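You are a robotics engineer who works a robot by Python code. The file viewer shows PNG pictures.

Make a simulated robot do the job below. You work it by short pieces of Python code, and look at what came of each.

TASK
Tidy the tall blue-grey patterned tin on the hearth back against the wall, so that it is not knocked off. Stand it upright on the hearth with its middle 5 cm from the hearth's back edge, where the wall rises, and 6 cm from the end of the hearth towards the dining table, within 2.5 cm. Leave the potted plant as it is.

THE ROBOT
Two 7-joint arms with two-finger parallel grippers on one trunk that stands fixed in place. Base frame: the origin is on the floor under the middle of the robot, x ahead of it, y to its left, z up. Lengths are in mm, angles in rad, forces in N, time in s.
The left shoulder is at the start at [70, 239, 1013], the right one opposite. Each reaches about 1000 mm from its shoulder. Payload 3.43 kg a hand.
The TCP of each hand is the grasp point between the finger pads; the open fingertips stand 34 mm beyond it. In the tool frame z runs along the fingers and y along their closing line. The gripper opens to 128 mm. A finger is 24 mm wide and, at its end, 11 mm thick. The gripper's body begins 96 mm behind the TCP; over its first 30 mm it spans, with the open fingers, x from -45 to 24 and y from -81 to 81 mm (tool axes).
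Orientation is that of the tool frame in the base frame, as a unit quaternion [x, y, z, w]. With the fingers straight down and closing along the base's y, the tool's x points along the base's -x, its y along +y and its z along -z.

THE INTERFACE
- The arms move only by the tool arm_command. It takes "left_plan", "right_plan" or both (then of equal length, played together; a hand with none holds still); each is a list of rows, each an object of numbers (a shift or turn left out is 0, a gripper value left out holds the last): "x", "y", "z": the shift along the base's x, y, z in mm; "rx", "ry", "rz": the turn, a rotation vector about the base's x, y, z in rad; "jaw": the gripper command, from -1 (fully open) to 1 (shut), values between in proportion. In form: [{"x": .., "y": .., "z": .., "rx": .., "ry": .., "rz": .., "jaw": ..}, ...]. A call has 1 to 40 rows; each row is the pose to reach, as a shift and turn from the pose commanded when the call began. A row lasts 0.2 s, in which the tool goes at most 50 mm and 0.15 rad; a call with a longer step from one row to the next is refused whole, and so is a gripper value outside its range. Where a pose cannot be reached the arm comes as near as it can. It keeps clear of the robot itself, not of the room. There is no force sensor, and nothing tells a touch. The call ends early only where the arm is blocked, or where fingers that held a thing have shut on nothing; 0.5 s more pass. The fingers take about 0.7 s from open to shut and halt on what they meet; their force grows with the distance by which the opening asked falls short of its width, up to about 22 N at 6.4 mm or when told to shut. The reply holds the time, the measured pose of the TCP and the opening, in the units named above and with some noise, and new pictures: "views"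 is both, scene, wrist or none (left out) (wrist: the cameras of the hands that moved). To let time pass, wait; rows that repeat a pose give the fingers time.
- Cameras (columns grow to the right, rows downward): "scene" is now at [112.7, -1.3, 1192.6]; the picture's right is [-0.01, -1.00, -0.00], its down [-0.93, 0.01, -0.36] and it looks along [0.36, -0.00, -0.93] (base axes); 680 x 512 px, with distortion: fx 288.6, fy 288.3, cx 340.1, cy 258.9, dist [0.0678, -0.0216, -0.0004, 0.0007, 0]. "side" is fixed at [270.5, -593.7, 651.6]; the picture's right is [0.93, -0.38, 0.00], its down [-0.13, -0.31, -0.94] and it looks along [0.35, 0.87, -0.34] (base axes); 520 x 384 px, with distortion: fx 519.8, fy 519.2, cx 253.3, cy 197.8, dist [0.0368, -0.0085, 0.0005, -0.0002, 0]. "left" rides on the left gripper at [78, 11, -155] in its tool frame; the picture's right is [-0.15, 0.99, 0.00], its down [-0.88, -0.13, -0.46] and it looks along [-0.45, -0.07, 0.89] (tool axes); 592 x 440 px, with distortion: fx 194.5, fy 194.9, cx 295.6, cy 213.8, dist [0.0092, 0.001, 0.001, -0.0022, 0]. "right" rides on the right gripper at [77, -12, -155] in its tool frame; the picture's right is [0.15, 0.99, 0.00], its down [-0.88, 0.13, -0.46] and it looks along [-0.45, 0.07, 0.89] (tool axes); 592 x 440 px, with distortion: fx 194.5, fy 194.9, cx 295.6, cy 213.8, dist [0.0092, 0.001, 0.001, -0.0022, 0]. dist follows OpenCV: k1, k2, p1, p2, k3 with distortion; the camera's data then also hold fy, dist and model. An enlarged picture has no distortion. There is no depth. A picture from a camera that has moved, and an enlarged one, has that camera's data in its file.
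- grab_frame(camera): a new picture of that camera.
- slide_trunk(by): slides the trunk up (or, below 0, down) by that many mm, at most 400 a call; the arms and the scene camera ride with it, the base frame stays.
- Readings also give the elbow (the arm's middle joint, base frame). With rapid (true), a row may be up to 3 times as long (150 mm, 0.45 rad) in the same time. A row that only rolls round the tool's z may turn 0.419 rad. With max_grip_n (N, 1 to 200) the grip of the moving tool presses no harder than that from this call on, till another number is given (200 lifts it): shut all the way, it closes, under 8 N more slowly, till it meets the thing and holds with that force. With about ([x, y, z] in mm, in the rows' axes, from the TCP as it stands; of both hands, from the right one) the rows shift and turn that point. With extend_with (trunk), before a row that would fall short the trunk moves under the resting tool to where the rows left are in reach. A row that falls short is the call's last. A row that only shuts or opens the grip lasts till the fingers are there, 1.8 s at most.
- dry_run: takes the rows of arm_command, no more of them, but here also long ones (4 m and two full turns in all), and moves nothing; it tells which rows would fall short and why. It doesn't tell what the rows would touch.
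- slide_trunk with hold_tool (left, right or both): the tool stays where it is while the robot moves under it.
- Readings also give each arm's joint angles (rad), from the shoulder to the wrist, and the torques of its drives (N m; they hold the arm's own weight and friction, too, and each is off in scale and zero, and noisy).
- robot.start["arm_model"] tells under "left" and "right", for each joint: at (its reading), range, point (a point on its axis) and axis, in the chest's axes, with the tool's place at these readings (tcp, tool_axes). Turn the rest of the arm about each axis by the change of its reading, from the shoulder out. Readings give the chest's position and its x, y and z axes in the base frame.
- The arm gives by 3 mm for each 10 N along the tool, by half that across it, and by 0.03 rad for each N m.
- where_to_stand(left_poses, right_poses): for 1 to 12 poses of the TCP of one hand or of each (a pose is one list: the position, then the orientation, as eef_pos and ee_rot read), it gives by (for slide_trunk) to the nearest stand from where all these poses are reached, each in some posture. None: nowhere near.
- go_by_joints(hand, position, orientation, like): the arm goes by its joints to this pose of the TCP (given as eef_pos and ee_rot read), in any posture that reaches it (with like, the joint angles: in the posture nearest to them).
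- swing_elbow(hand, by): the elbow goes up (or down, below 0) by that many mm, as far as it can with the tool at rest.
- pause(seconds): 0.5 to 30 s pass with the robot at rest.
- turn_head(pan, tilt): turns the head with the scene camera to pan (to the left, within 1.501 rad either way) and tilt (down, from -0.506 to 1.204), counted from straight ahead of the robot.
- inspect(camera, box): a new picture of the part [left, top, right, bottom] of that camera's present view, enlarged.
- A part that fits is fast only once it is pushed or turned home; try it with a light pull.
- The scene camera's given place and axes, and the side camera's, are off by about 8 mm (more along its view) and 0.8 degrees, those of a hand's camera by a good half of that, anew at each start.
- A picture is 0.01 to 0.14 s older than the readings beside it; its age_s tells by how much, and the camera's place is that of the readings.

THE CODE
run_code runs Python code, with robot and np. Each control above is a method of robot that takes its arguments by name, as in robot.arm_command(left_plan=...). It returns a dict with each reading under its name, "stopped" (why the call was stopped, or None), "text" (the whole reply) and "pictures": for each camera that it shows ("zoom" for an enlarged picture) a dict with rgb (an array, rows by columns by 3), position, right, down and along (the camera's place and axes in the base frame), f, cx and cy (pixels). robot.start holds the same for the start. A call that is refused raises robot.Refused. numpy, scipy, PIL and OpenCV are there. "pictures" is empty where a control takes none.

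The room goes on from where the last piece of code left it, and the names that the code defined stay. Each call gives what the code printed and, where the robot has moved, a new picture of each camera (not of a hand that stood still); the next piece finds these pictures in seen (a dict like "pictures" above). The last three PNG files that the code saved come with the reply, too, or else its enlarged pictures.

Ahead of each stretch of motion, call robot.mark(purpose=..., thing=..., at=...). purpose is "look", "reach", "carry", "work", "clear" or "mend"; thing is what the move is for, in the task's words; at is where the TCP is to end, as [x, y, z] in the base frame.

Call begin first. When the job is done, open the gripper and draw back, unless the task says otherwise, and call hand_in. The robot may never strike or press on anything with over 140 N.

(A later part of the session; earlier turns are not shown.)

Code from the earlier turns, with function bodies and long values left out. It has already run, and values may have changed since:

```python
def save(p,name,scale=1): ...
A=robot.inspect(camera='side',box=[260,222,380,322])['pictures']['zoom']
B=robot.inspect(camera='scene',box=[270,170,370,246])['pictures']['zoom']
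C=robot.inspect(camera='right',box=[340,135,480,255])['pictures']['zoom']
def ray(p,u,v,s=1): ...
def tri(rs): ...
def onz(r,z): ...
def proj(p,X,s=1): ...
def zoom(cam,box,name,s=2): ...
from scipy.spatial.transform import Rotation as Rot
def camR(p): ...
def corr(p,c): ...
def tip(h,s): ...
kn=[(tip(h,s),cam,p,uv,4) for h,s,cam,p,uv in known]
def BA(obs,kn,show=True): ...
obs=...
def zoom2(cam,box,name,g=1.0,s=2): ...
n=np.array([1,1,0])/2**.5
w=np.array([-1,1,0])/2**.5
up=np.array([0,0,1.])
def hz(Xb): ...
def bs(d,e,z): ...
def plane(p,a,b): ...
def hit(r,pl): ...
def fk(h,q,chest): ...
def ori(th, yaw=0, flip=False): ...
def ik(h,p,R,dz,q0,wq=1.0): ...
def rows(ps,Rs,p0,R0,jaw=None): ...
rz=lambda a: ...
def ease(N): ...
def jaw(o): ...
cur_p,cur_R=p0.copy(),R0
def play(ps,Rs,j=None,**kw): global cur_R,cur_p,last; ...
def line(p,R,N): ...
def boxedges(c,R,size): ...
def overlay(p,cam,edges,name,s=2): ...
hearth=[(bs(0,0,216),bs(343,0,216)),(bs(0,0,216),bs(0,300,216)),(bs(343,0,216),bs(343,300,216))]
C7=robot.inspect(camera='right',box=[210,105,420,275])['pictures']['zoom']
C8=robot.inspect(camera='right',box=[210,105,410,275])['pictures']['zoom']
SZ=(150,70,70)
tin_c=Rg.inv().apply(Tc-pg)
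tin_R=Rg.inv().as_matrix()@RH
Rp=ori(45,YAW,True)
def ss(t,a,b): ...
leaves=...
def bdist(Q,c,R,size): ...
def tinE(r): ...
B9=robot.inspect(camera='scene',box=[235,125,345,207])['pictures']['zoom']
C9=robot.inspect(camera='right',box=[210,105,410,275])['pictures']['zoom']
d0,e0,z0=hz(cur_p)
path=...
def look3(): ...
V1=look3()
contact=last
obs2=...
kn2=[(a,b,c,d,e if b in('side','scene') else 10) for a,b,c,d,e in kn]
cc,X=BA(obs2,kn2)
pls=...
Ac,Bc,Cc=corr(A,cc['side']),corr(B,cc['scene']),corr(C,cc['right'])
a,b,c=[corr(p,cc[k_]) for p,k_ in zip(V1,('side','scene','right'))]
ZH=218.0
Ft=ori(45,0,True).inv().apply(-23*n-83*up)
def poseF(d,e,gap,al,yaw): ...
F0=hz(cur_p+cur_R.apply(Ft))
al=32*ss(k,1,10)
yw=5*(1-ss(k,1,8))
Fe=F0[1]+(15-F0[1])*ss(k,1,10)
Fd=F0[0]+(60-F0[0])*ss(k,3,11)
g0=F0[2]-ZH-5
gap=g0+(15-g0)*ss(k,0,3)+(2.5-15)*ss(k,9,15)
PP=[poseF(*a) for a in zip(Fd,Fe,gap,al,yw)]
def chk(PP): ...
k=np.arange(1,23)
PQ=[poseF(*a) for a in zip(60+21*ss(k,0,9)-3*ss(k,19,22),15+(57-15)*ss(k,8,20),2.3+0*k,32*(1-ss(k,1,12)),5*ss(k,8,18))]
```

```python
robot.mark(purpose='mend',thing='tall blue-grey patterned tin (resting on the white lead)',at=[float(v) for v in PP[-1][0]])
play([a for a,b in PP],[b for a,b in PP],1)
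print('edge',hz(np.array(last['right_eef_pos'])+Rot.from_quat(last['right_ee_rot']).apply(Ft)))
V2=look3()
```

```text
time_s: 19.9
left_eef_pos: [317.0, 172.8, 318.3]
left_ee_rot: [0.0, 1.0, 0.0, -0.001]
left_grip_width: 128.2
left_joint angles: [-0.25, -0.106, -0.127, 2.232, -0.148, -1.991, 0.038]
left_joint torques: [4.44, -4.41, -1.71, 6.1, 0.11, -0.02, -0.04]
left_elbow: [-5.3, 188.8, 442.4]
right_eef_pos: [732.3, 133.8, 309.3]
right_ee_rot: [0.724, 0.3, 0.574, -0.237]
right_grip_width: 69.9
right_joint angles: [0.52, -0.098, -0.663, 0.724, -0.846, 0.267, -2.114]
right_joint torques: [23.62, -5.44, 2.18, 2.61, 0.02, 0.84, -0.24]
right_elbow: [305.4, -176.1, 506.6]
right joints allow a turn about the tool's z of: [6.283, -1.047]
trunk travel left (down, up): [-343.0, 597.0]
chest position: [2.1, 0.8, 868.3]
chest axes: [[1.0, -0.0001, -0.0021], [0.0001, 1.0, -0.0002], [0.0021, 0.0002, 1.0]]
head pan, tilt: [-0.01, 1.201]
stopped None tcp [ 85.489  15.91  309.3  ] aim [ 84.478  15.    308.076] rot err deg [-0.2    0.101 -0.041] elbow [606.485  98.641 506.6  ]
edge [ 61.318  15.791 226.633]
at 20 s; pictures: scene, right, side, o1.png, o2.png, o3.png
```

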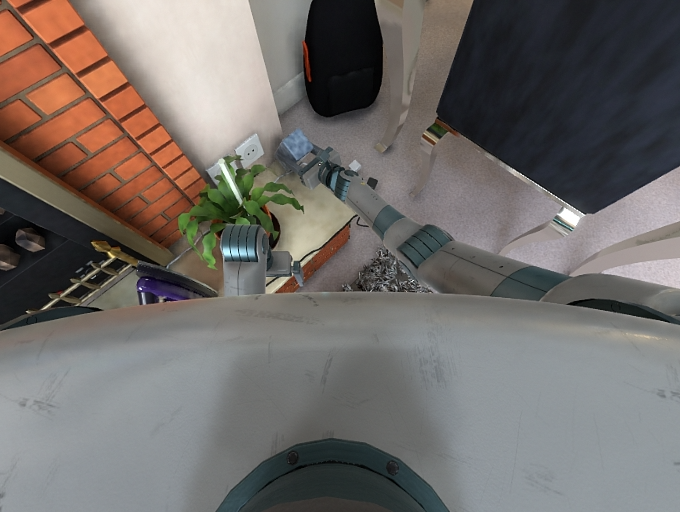

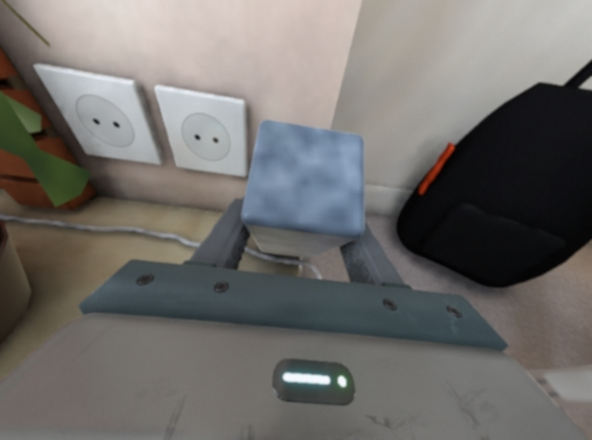

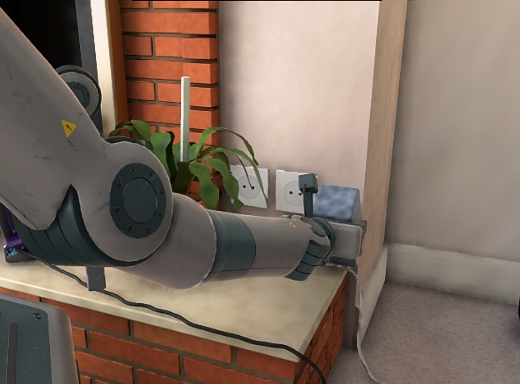

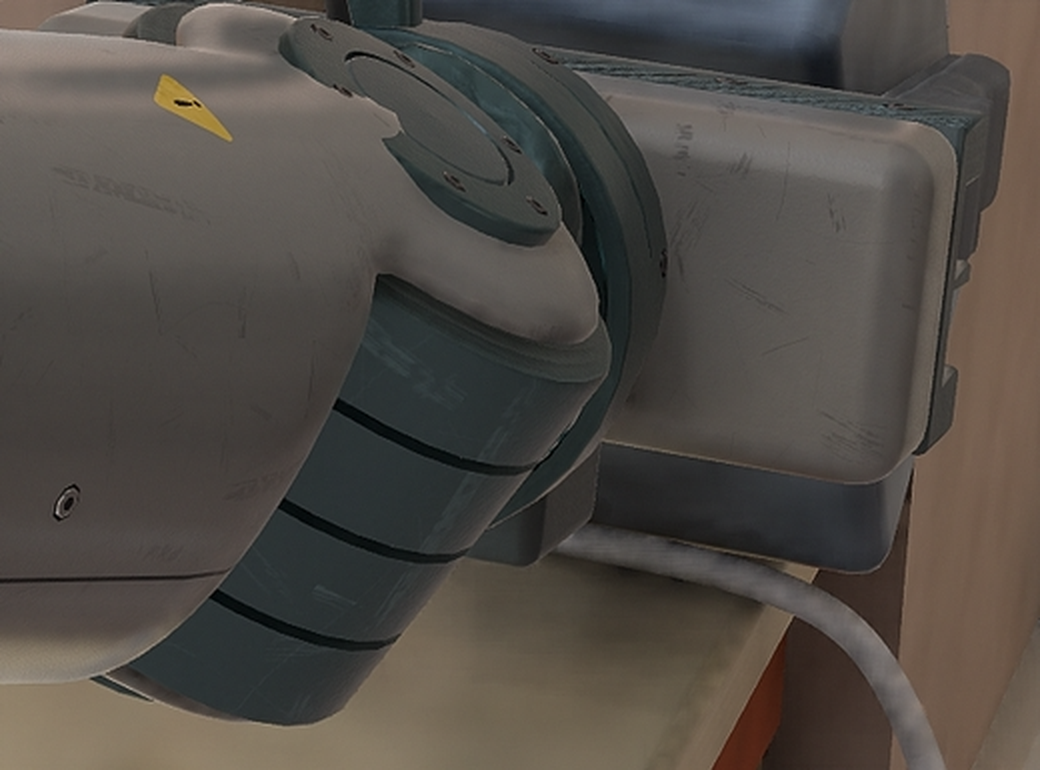

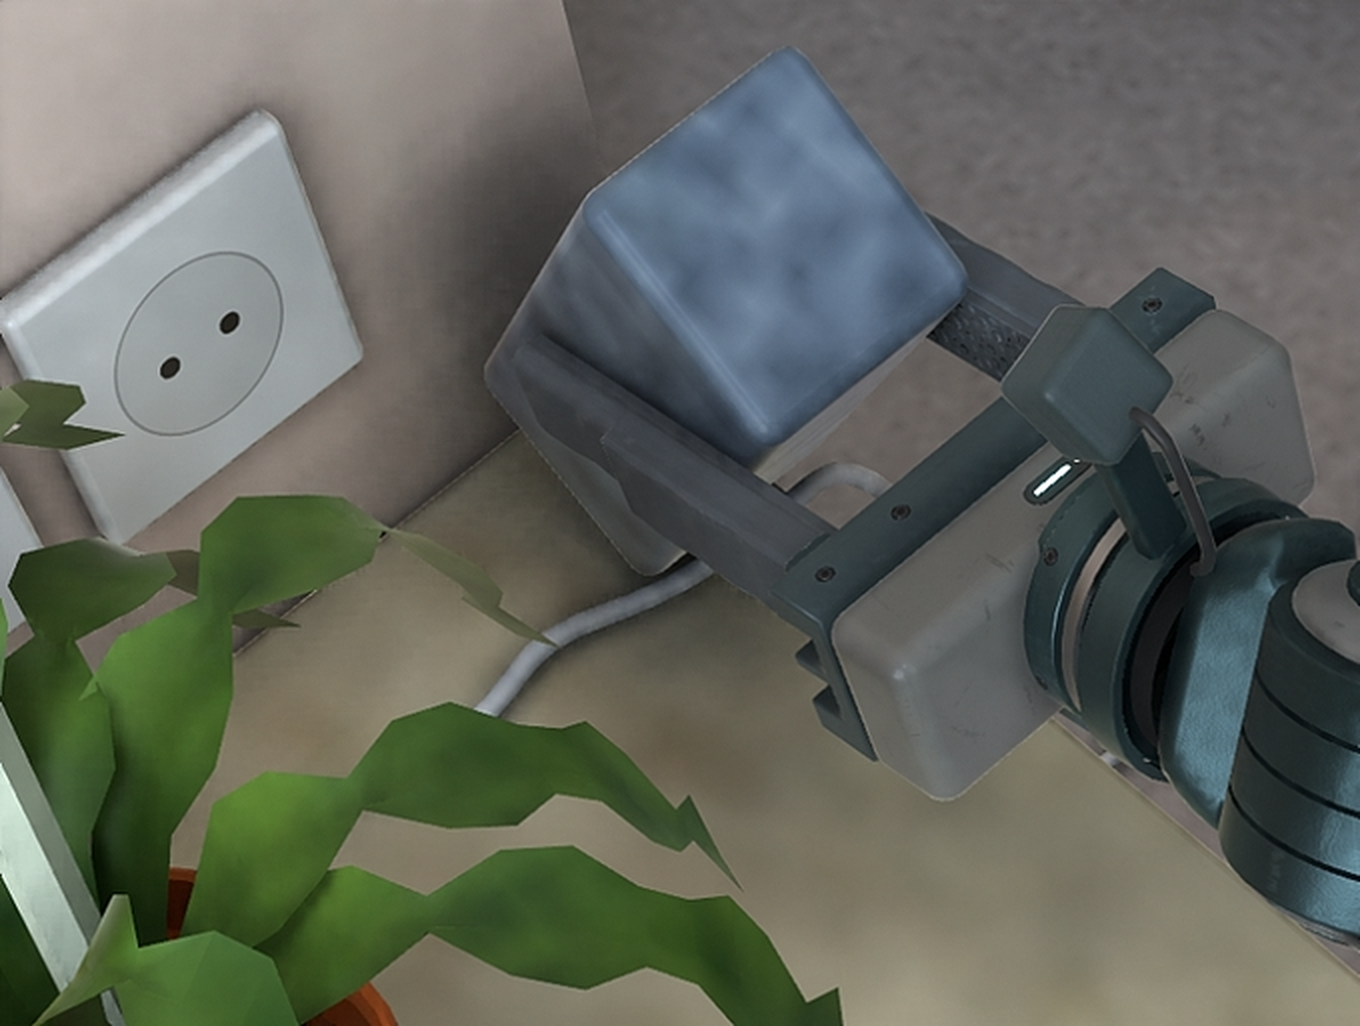

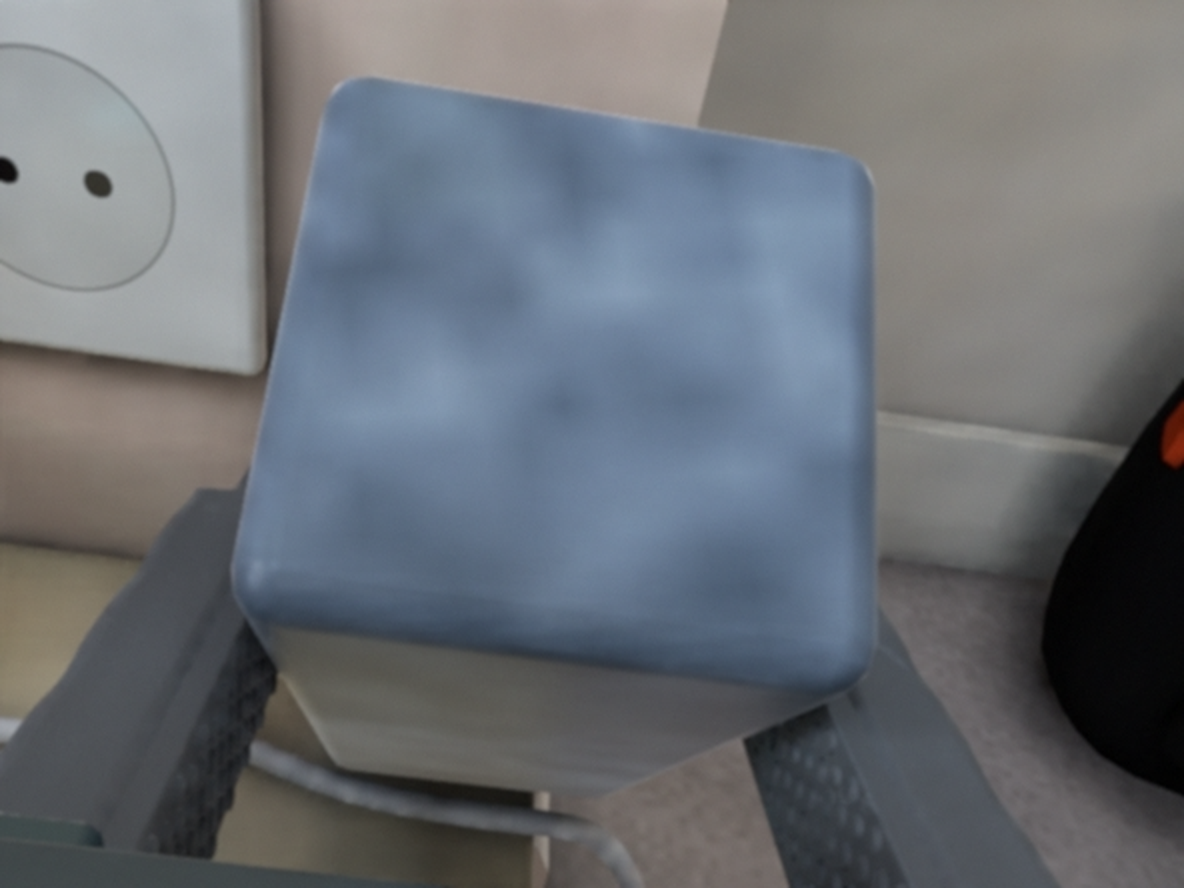

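```python
hook=last
a=corr(V2[0],cc['side']);c=corr(V2[2],cc['right'])
def edge_from(pl1,pl2,e,r=5):
    # centre (d,z) of a rounded edge along w touching both sight planes
    M=[];b=[]
    for o,N_ in (pl1,pl2):
        if N_@(n+up)<0: N_=-N_
        M.append([-n@N_,N_[2]]);b.append(r+(o-bs(0,e,0))@N_)
    return np.linalg.solve(M,b)
print('hook',edge_from(plane(a,(600,524),(850,572)),plane(c,(345,769),(600,797)),15))
print('on lead',edge_from(plane(corr(V1[0],cc['side']),(250,501),(590,548)),plane(corr(V1[2],cc['right']),(345,769),(600,797)),57), hz(np.array(contact['right_eef_pos'])+Rot.from_quat(contact['right_ee_rot']).apply(Ft)))
print('lying',edge_from(plane(Ac,(180,649),(455,709)),plane(corr(C8,cc['right']),(380,77),(840,152)),40),edge_from(plane(Ac,(180,649),(455,709)),plane(Bc,(725,798),(872,664)),40))
_=zoom2('side',[315,250,375,295],'o1.png',.7)
```

```text
hook [ 56.739 222.246]
on lead [ 81.125 228.652] [ 80.229  56.256 228.99 ]
lying [233.452 217.68 ] [243.007 223.819]
at 20 s; pictures: o1.png
```

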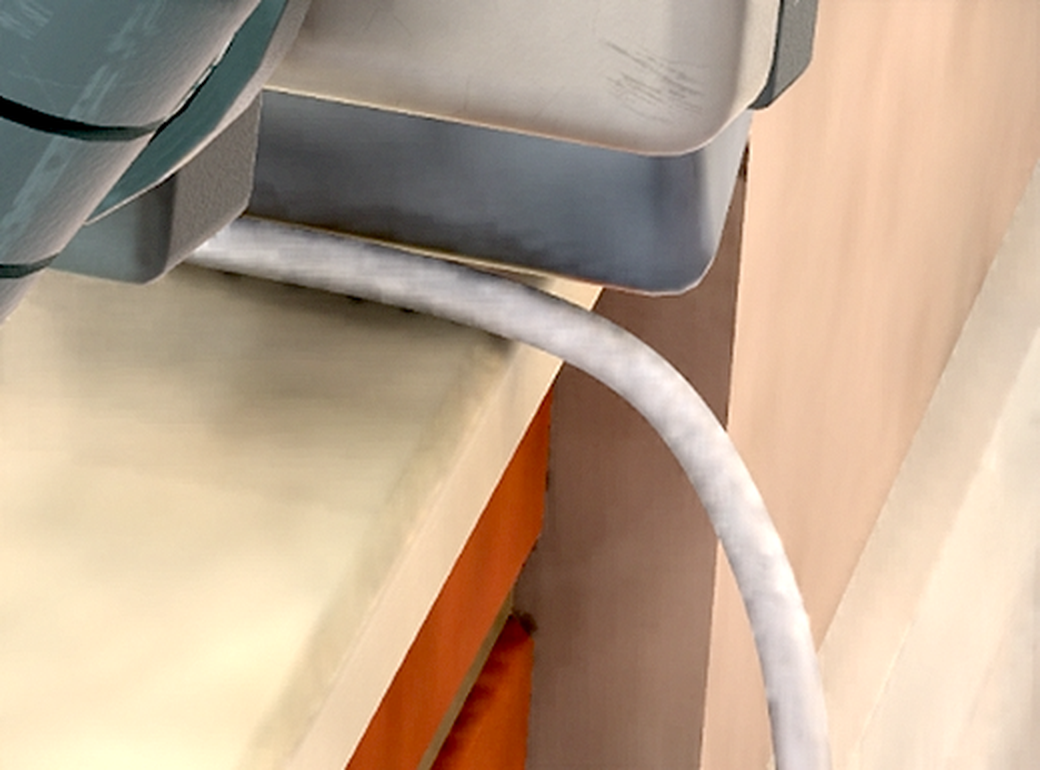

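```python
k=np.arange(1,17)
al=32*(1-ss(k,4,16));gp=0.7+4.25*(np.cos(np.radians(al))+np.sin(np.radians(al))-1)
PQ=[poseF(*a) for a in zip(60+22*ss(k,0,8),15+7*ss(k,6,16),gp,al,3*ss(k,7,16))]
robot.mark(purpose='work',thing='white lead in the way of the tin',at=[float(v) for v in PQ[-1][0]])
play([a for a,b in PQ],[b for a,b in PQ],1)
print('edge',hz(np.array(last['right_eef_pos'])+Rot.from_quat(last['right_ee_rot']).apply(Ft)))
V3=look3()
```

```text
time_s: 23.5
left_eef_pos: [317.1, 172.8, 318.2]
left_ee_rot: [0.0, 1.0, 0.0, -0.001]
left_grip_width: 128.2
left_joint angles: [-0.25, -0.106, -0.127, 2.232, -0.148, -1.991, 0.038]
left_joint torques: [3.63, -4.4, -1.46, 6.79, 0.16, -0.03, -0.04]
left_elbow: [-5.3, 188.8, 442.4]
right_eef_pos: [747.4, 154.4, 306.9]
right_ee_rot: [0.846, 0.374, 0.347, -0.155]
right_grip_width: 69.9
right_joint angles: [1.237, -0.188, -2.489, 0.73, 0.29, -0.03, -1.358]
right_joint torques: [32.4, -2.4, 3.98, -4.53, -0.27, -0.23, -0.31]
right_elbow: [453.7, -138.7, 703.7]
right joints allow a turn about the tool's z of: [6.283, -2.793]
trunk travel left (down, up): [-343.0, 597.0]
chest position: [1.8, 0.8, 868.6]
chest axes: [[1.0, -0.0002, -0.0025], [0.0002, 1.0, -0.0005], [0.0025, 0.0005, 1.0]]
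head pan, tilt: [-0.01, 1.201]
stopped None tcp [ 60.245  19.799 306.9  ] aim [ 59.032  23.204 306.7  ] rot err deg [-0.139  0.335 -0.237] elbow [475.176  20.223 703.7  ]
edge [ 83.704  18.892 224.033]
at 24 s; pictures: scene, right, side, o1.png, o2.png, o3.png
```

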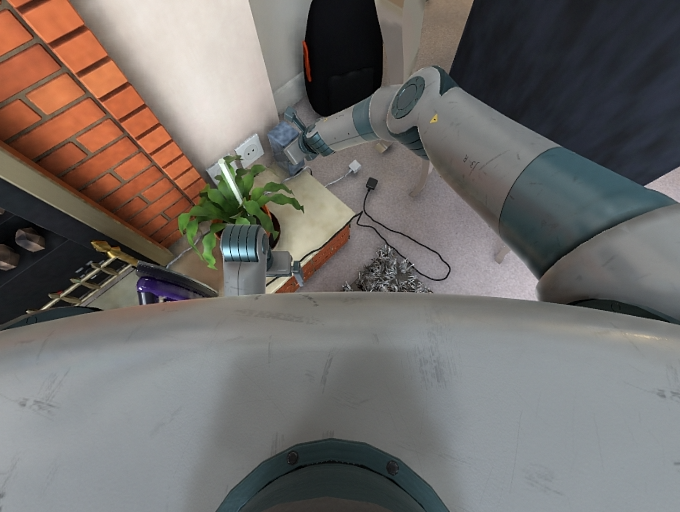

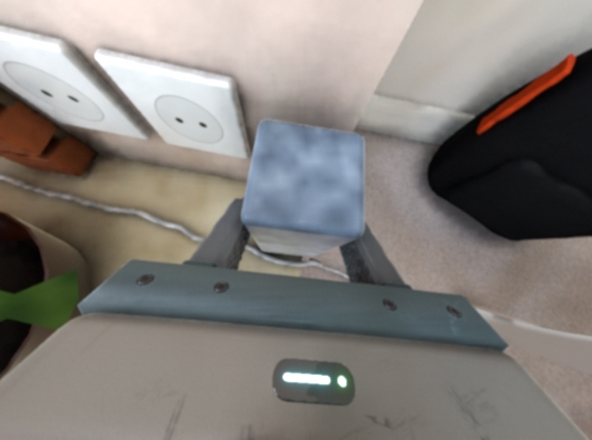

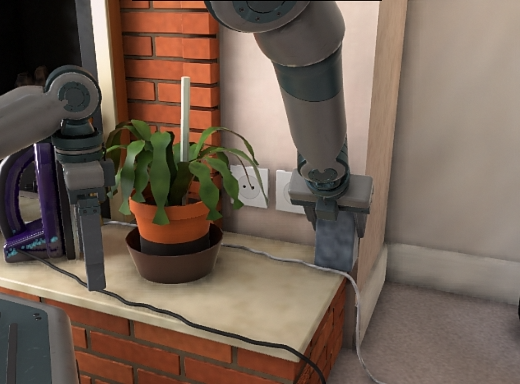

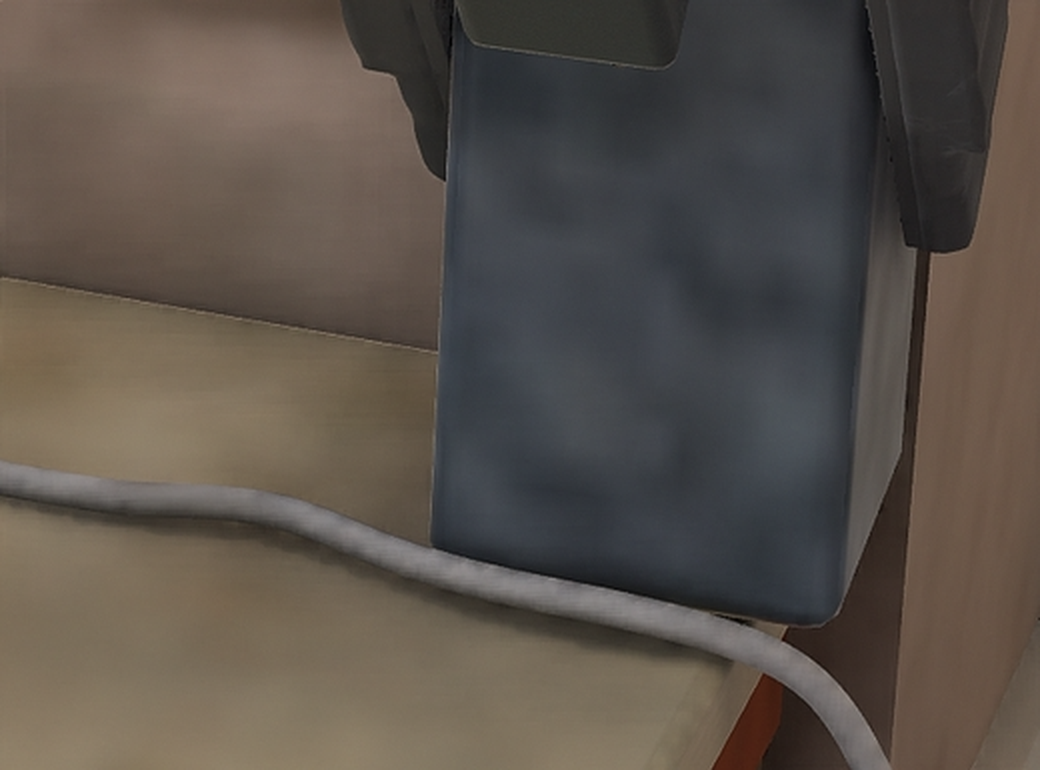

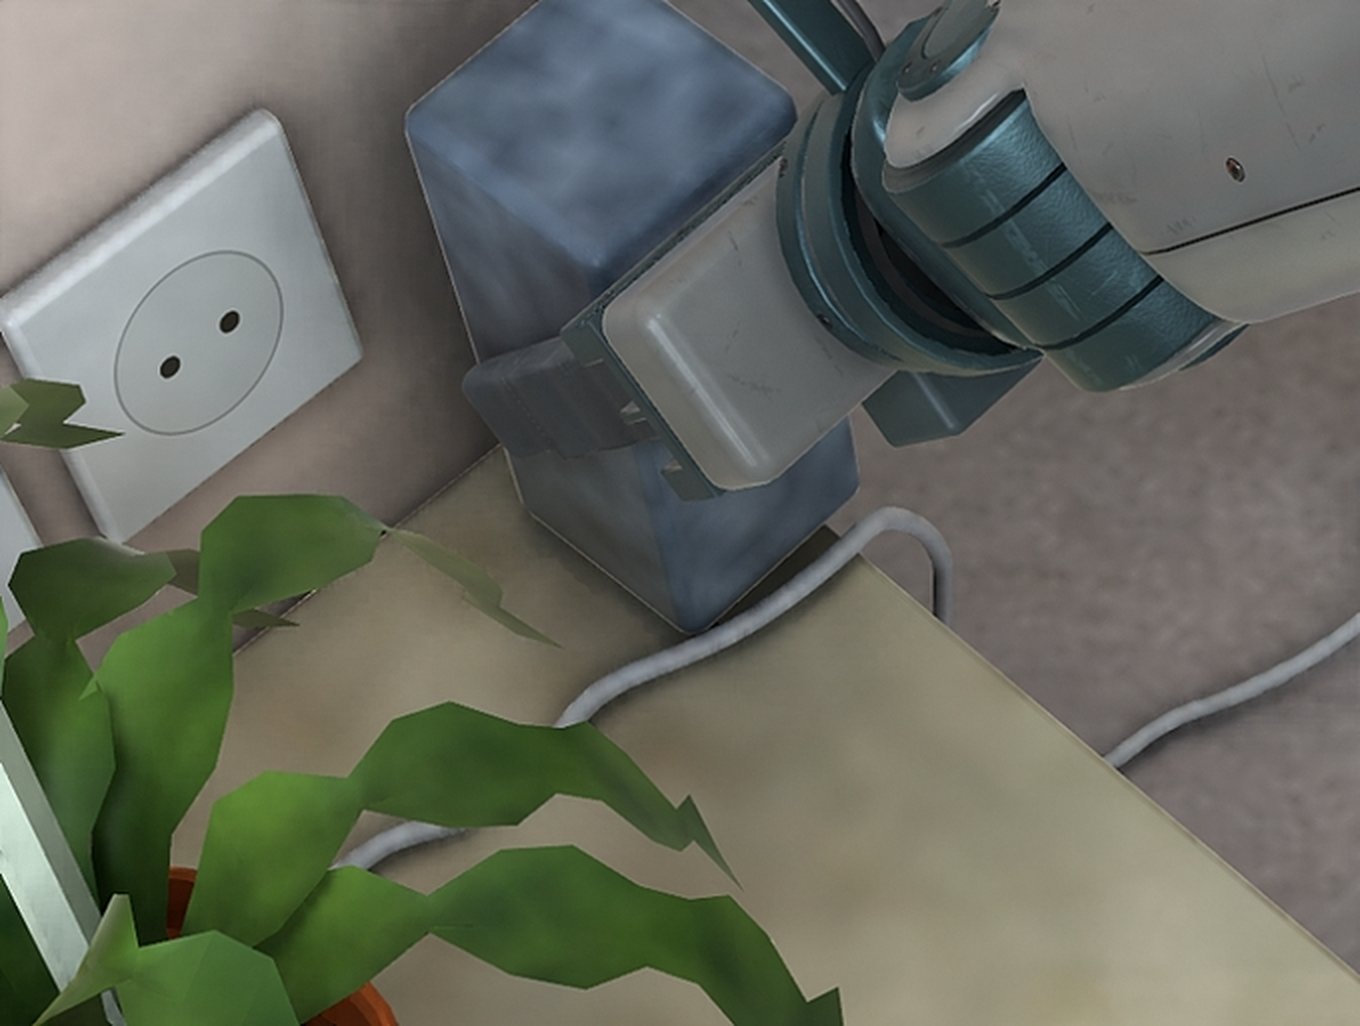

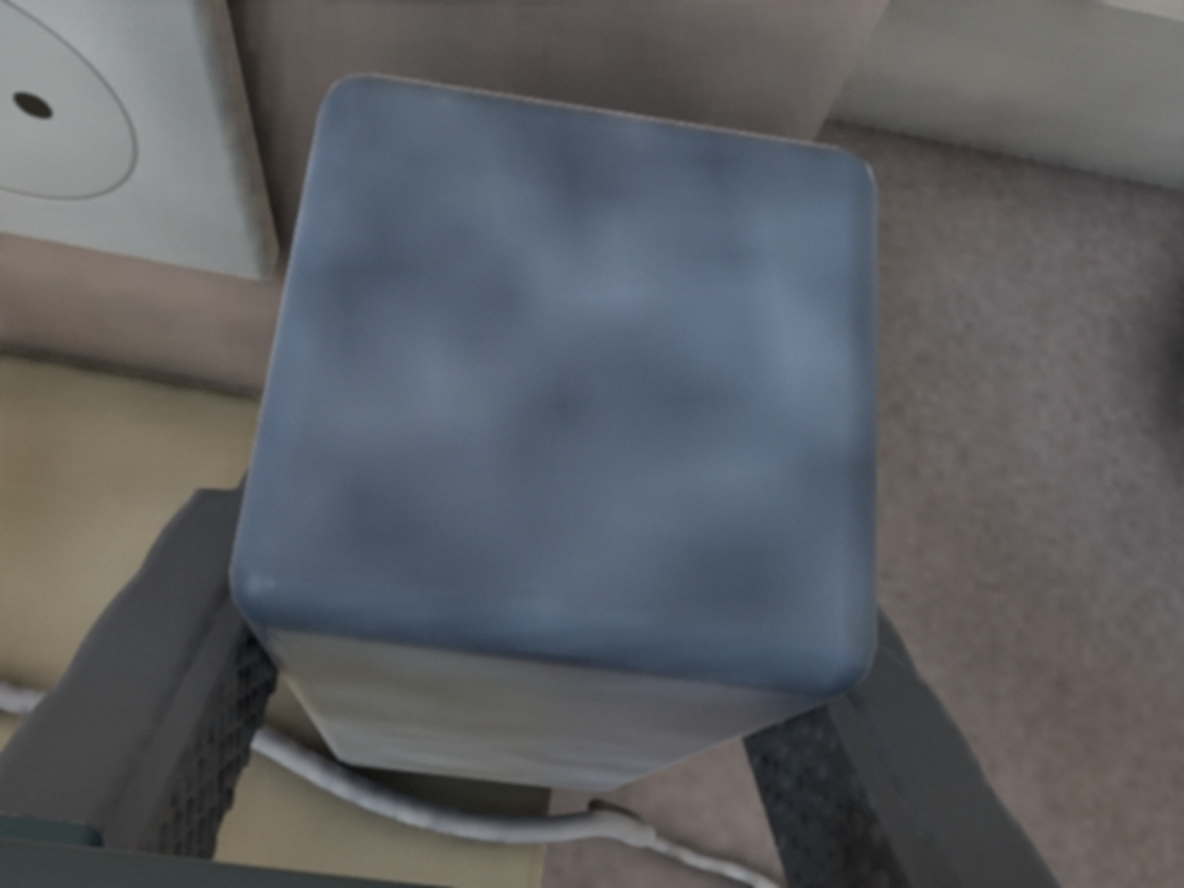

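```python
k=np.arange(1,13)
PQ=[poseF(*a) for a in zip(82-1.0*ss(k,0,8)-1.5*ss(k,7,10),22+(57.5-22)*ss(k,0,9),0.7+1.3*ss(k,0,2)-2.8*ss(k,9,12),-1*ss(k,0,3),3+3*ss(k,0,8))]
robot.mark(purpose='carry',thing='tall blue-grey patterned tin',at=[float(v) for v in PQ[-1][0]])
play([a for a,b in PQ],[b for a,b in PQ],1)
print('edge',hz(np.array(last['right_eef_pos'])+Rot.from_quat(last['right_ee_rot']).apply(Ft)))
V4=look3()
```

```text
time_s: 26.2
left_eef_pos: [316.9, 172.8, 318.3]
left_ee_rot: [0.0, 1.0, 0.0, -0.001]
left_grip_width: 128.2
left_joint angles: [-0.25, -0.106, -0.127, 2.232, -0.148, -1.991, 0.038]
left_joint torques: [4.33, -4.05, -1.6, 6.12, 0.12, 0.02, -0.04]
left_elbow: [-5.3, 188.8, 442.4]
right_eef_pos: [723.4, 183.5, 307.1]
right_ee_rot: [0.837, 0.399, 0.338, -0.162]
right_grip_width: 69.9
right_joint angles: [1.243, -0.227, -2.506, 0.756, 0.278, -0.037, -1.351]
right_joint torques: [26.47, -4.22, 3.87, -2.27, -0.19, 0.8, -0.22]
right_elbow: [451.4, -124.2, 704.2]
right joints allow a turn about the tool's z of: [6.283, -2.269]
trunk travel left (down, up): [-343.0, 597.0]
chest position: [1.6, 0.6, 868.7]
chest axes: [[1.0, -0.0002, -0.0021], [0.0002, 1.0, -0.0003], [0.0021, 0.0003, 1.0]]
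head pan, tilt: [-0.01, 1.201]
stopped None tcp [ 56.639  57.346 307.1  ] aim [ 55.189  60.055 304.786] rot err deg [0.068 0.053 0.008] elbow [466.549  32.103 704.2  ]
edge [ 80.934  54.911 224.506]
at 26 s; pictures: scene, right, side, o1.png, o2.png, o3.png
```

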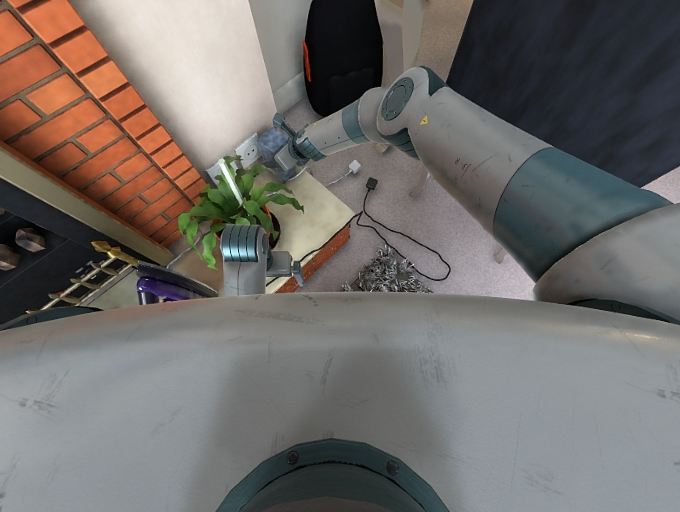

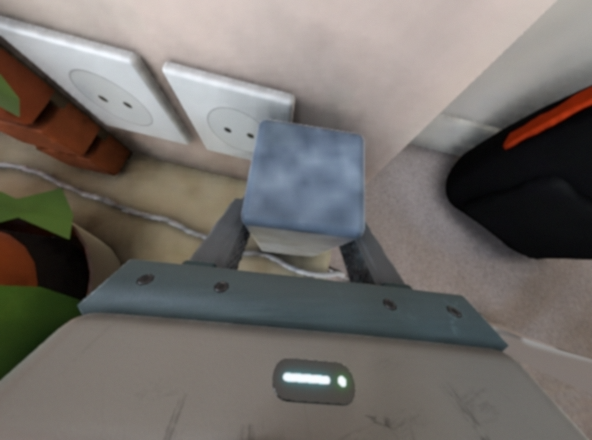

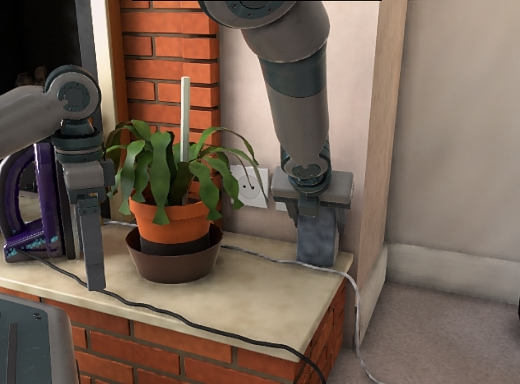

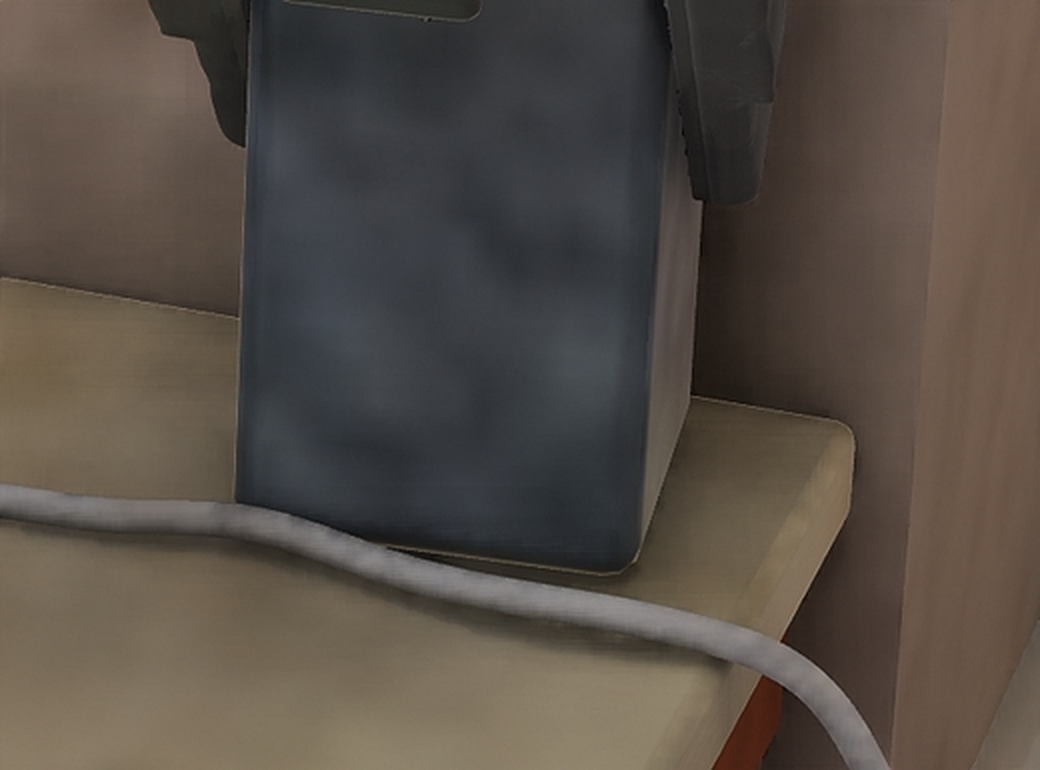

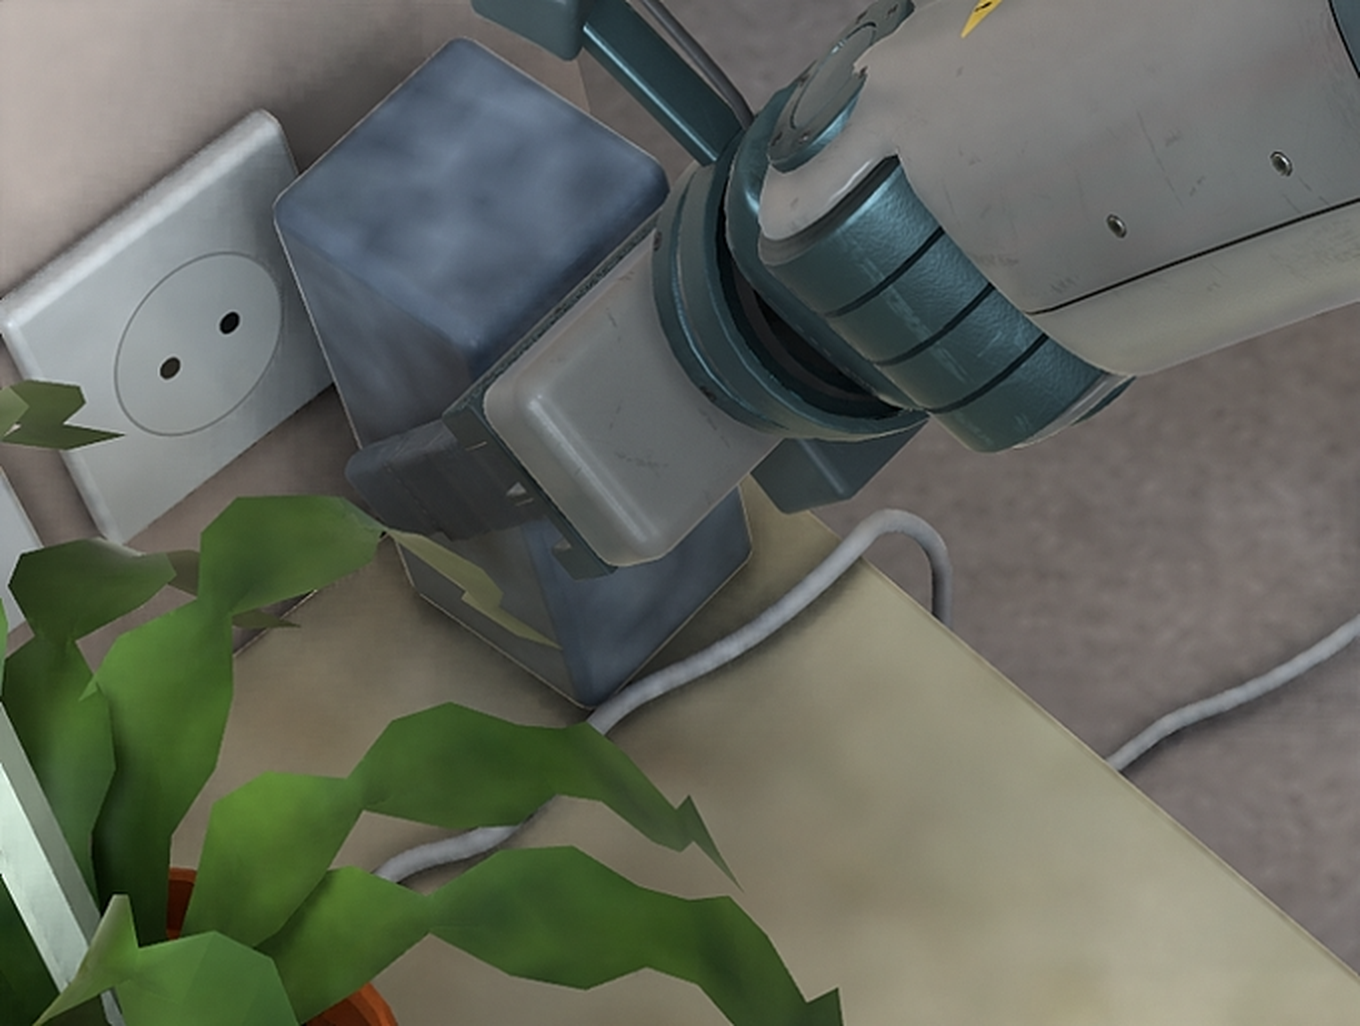

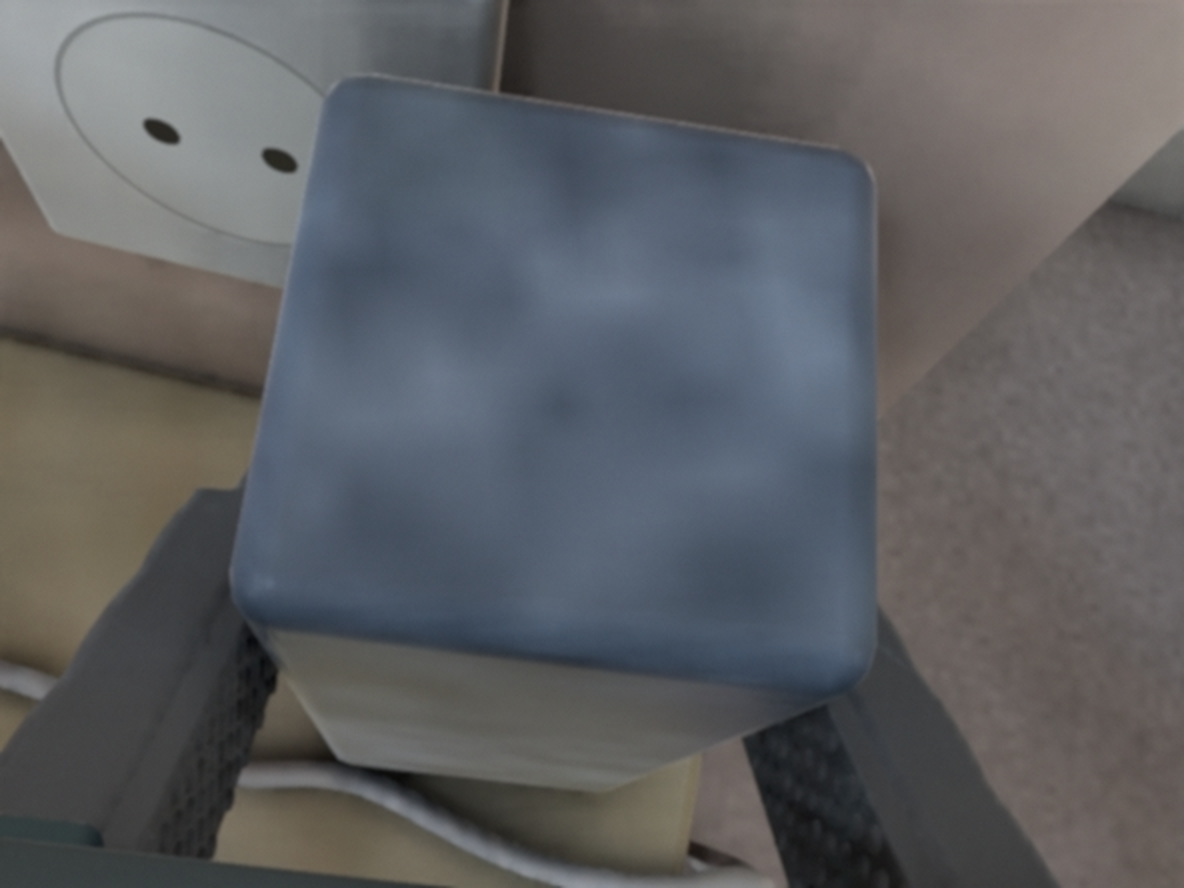

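```python
zt=cur_R.apply([0,0,1]);k=np.arange(1,11)
ps=[cur_p.copy()]+[cur_p-zt*170*a-w*25*b for a,b in zip(ss(k,0,10),ss(k,5,10))]
J=[jaw(90)]*8+[-1]*3
robot.mark(purpose='clear',thing='tall blue-grey patterned tin',at=[float(v) for v in ps[-1]])
play(ps,[cur_R]*len(ps),J)
A10=zoom('side',[250,170,390,300],'o1.png')
B10=robot.inspect(camera='scene',box=[170,110,370,260])['pictures']['zoom'];save(B10,'o2.png',2)
C10=zoom('right',[200,100,420,275],'o3.png')
```

```text
time_s: 29.2
left_eef_pos: [317.1, 172.7, 318.3]
left_ee_rot: [0.0, 1.0, 0.0, -0.001]
left_grip_width: 128.2
left_joint angles: [-0.25, -0.106, -0.129, 2.232, -0.148, -1.991, 0.038]
left_joint torques: [4.09, -4.2, -1.85, 6.46, 0.06, 0.03, -0.03]
left_elbow: [-5.3, 188.8, 442.4]
right_eef_pos: [666.2, 76.4, 425.7]
right_ee_rot: [0.838, 0.398, 0.335, -0.163]
right_grip_width: 127.9
right_joint angles: [1.566, 0.14, -2.381, 1.566, 0.175, -0.37, -1.349]
right_joint torques: [34.91, -0.61, 7.88, -2.82, -0.35, 0.28, -0.21]
right_elbow: [499.3, -276.3, 838.0]
right joints allow a turn about the tool's z of: [6.109, -2.094]
trunk travel left (down, up): [-343.0, 597.0]
chest position: [2.3, 0.4, 868.6]
chest axes: [[1.0, 0.0, -0.003], [0.0, 1.0, 0.0], [0.003, 0.0, 1.0]]
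head pan, tilt: [-0.01, 1.201]
stopped None tcp [172.817  22.062 425.7  ] aim [172.634  22.711 427.074] rot err deg [ 0.047  0.443 -0.039] elbow [ 540.23  -109.319  838.   ]
at 29 s; pictures: scene, right, side, o1.png, o2.png, o3.png
```

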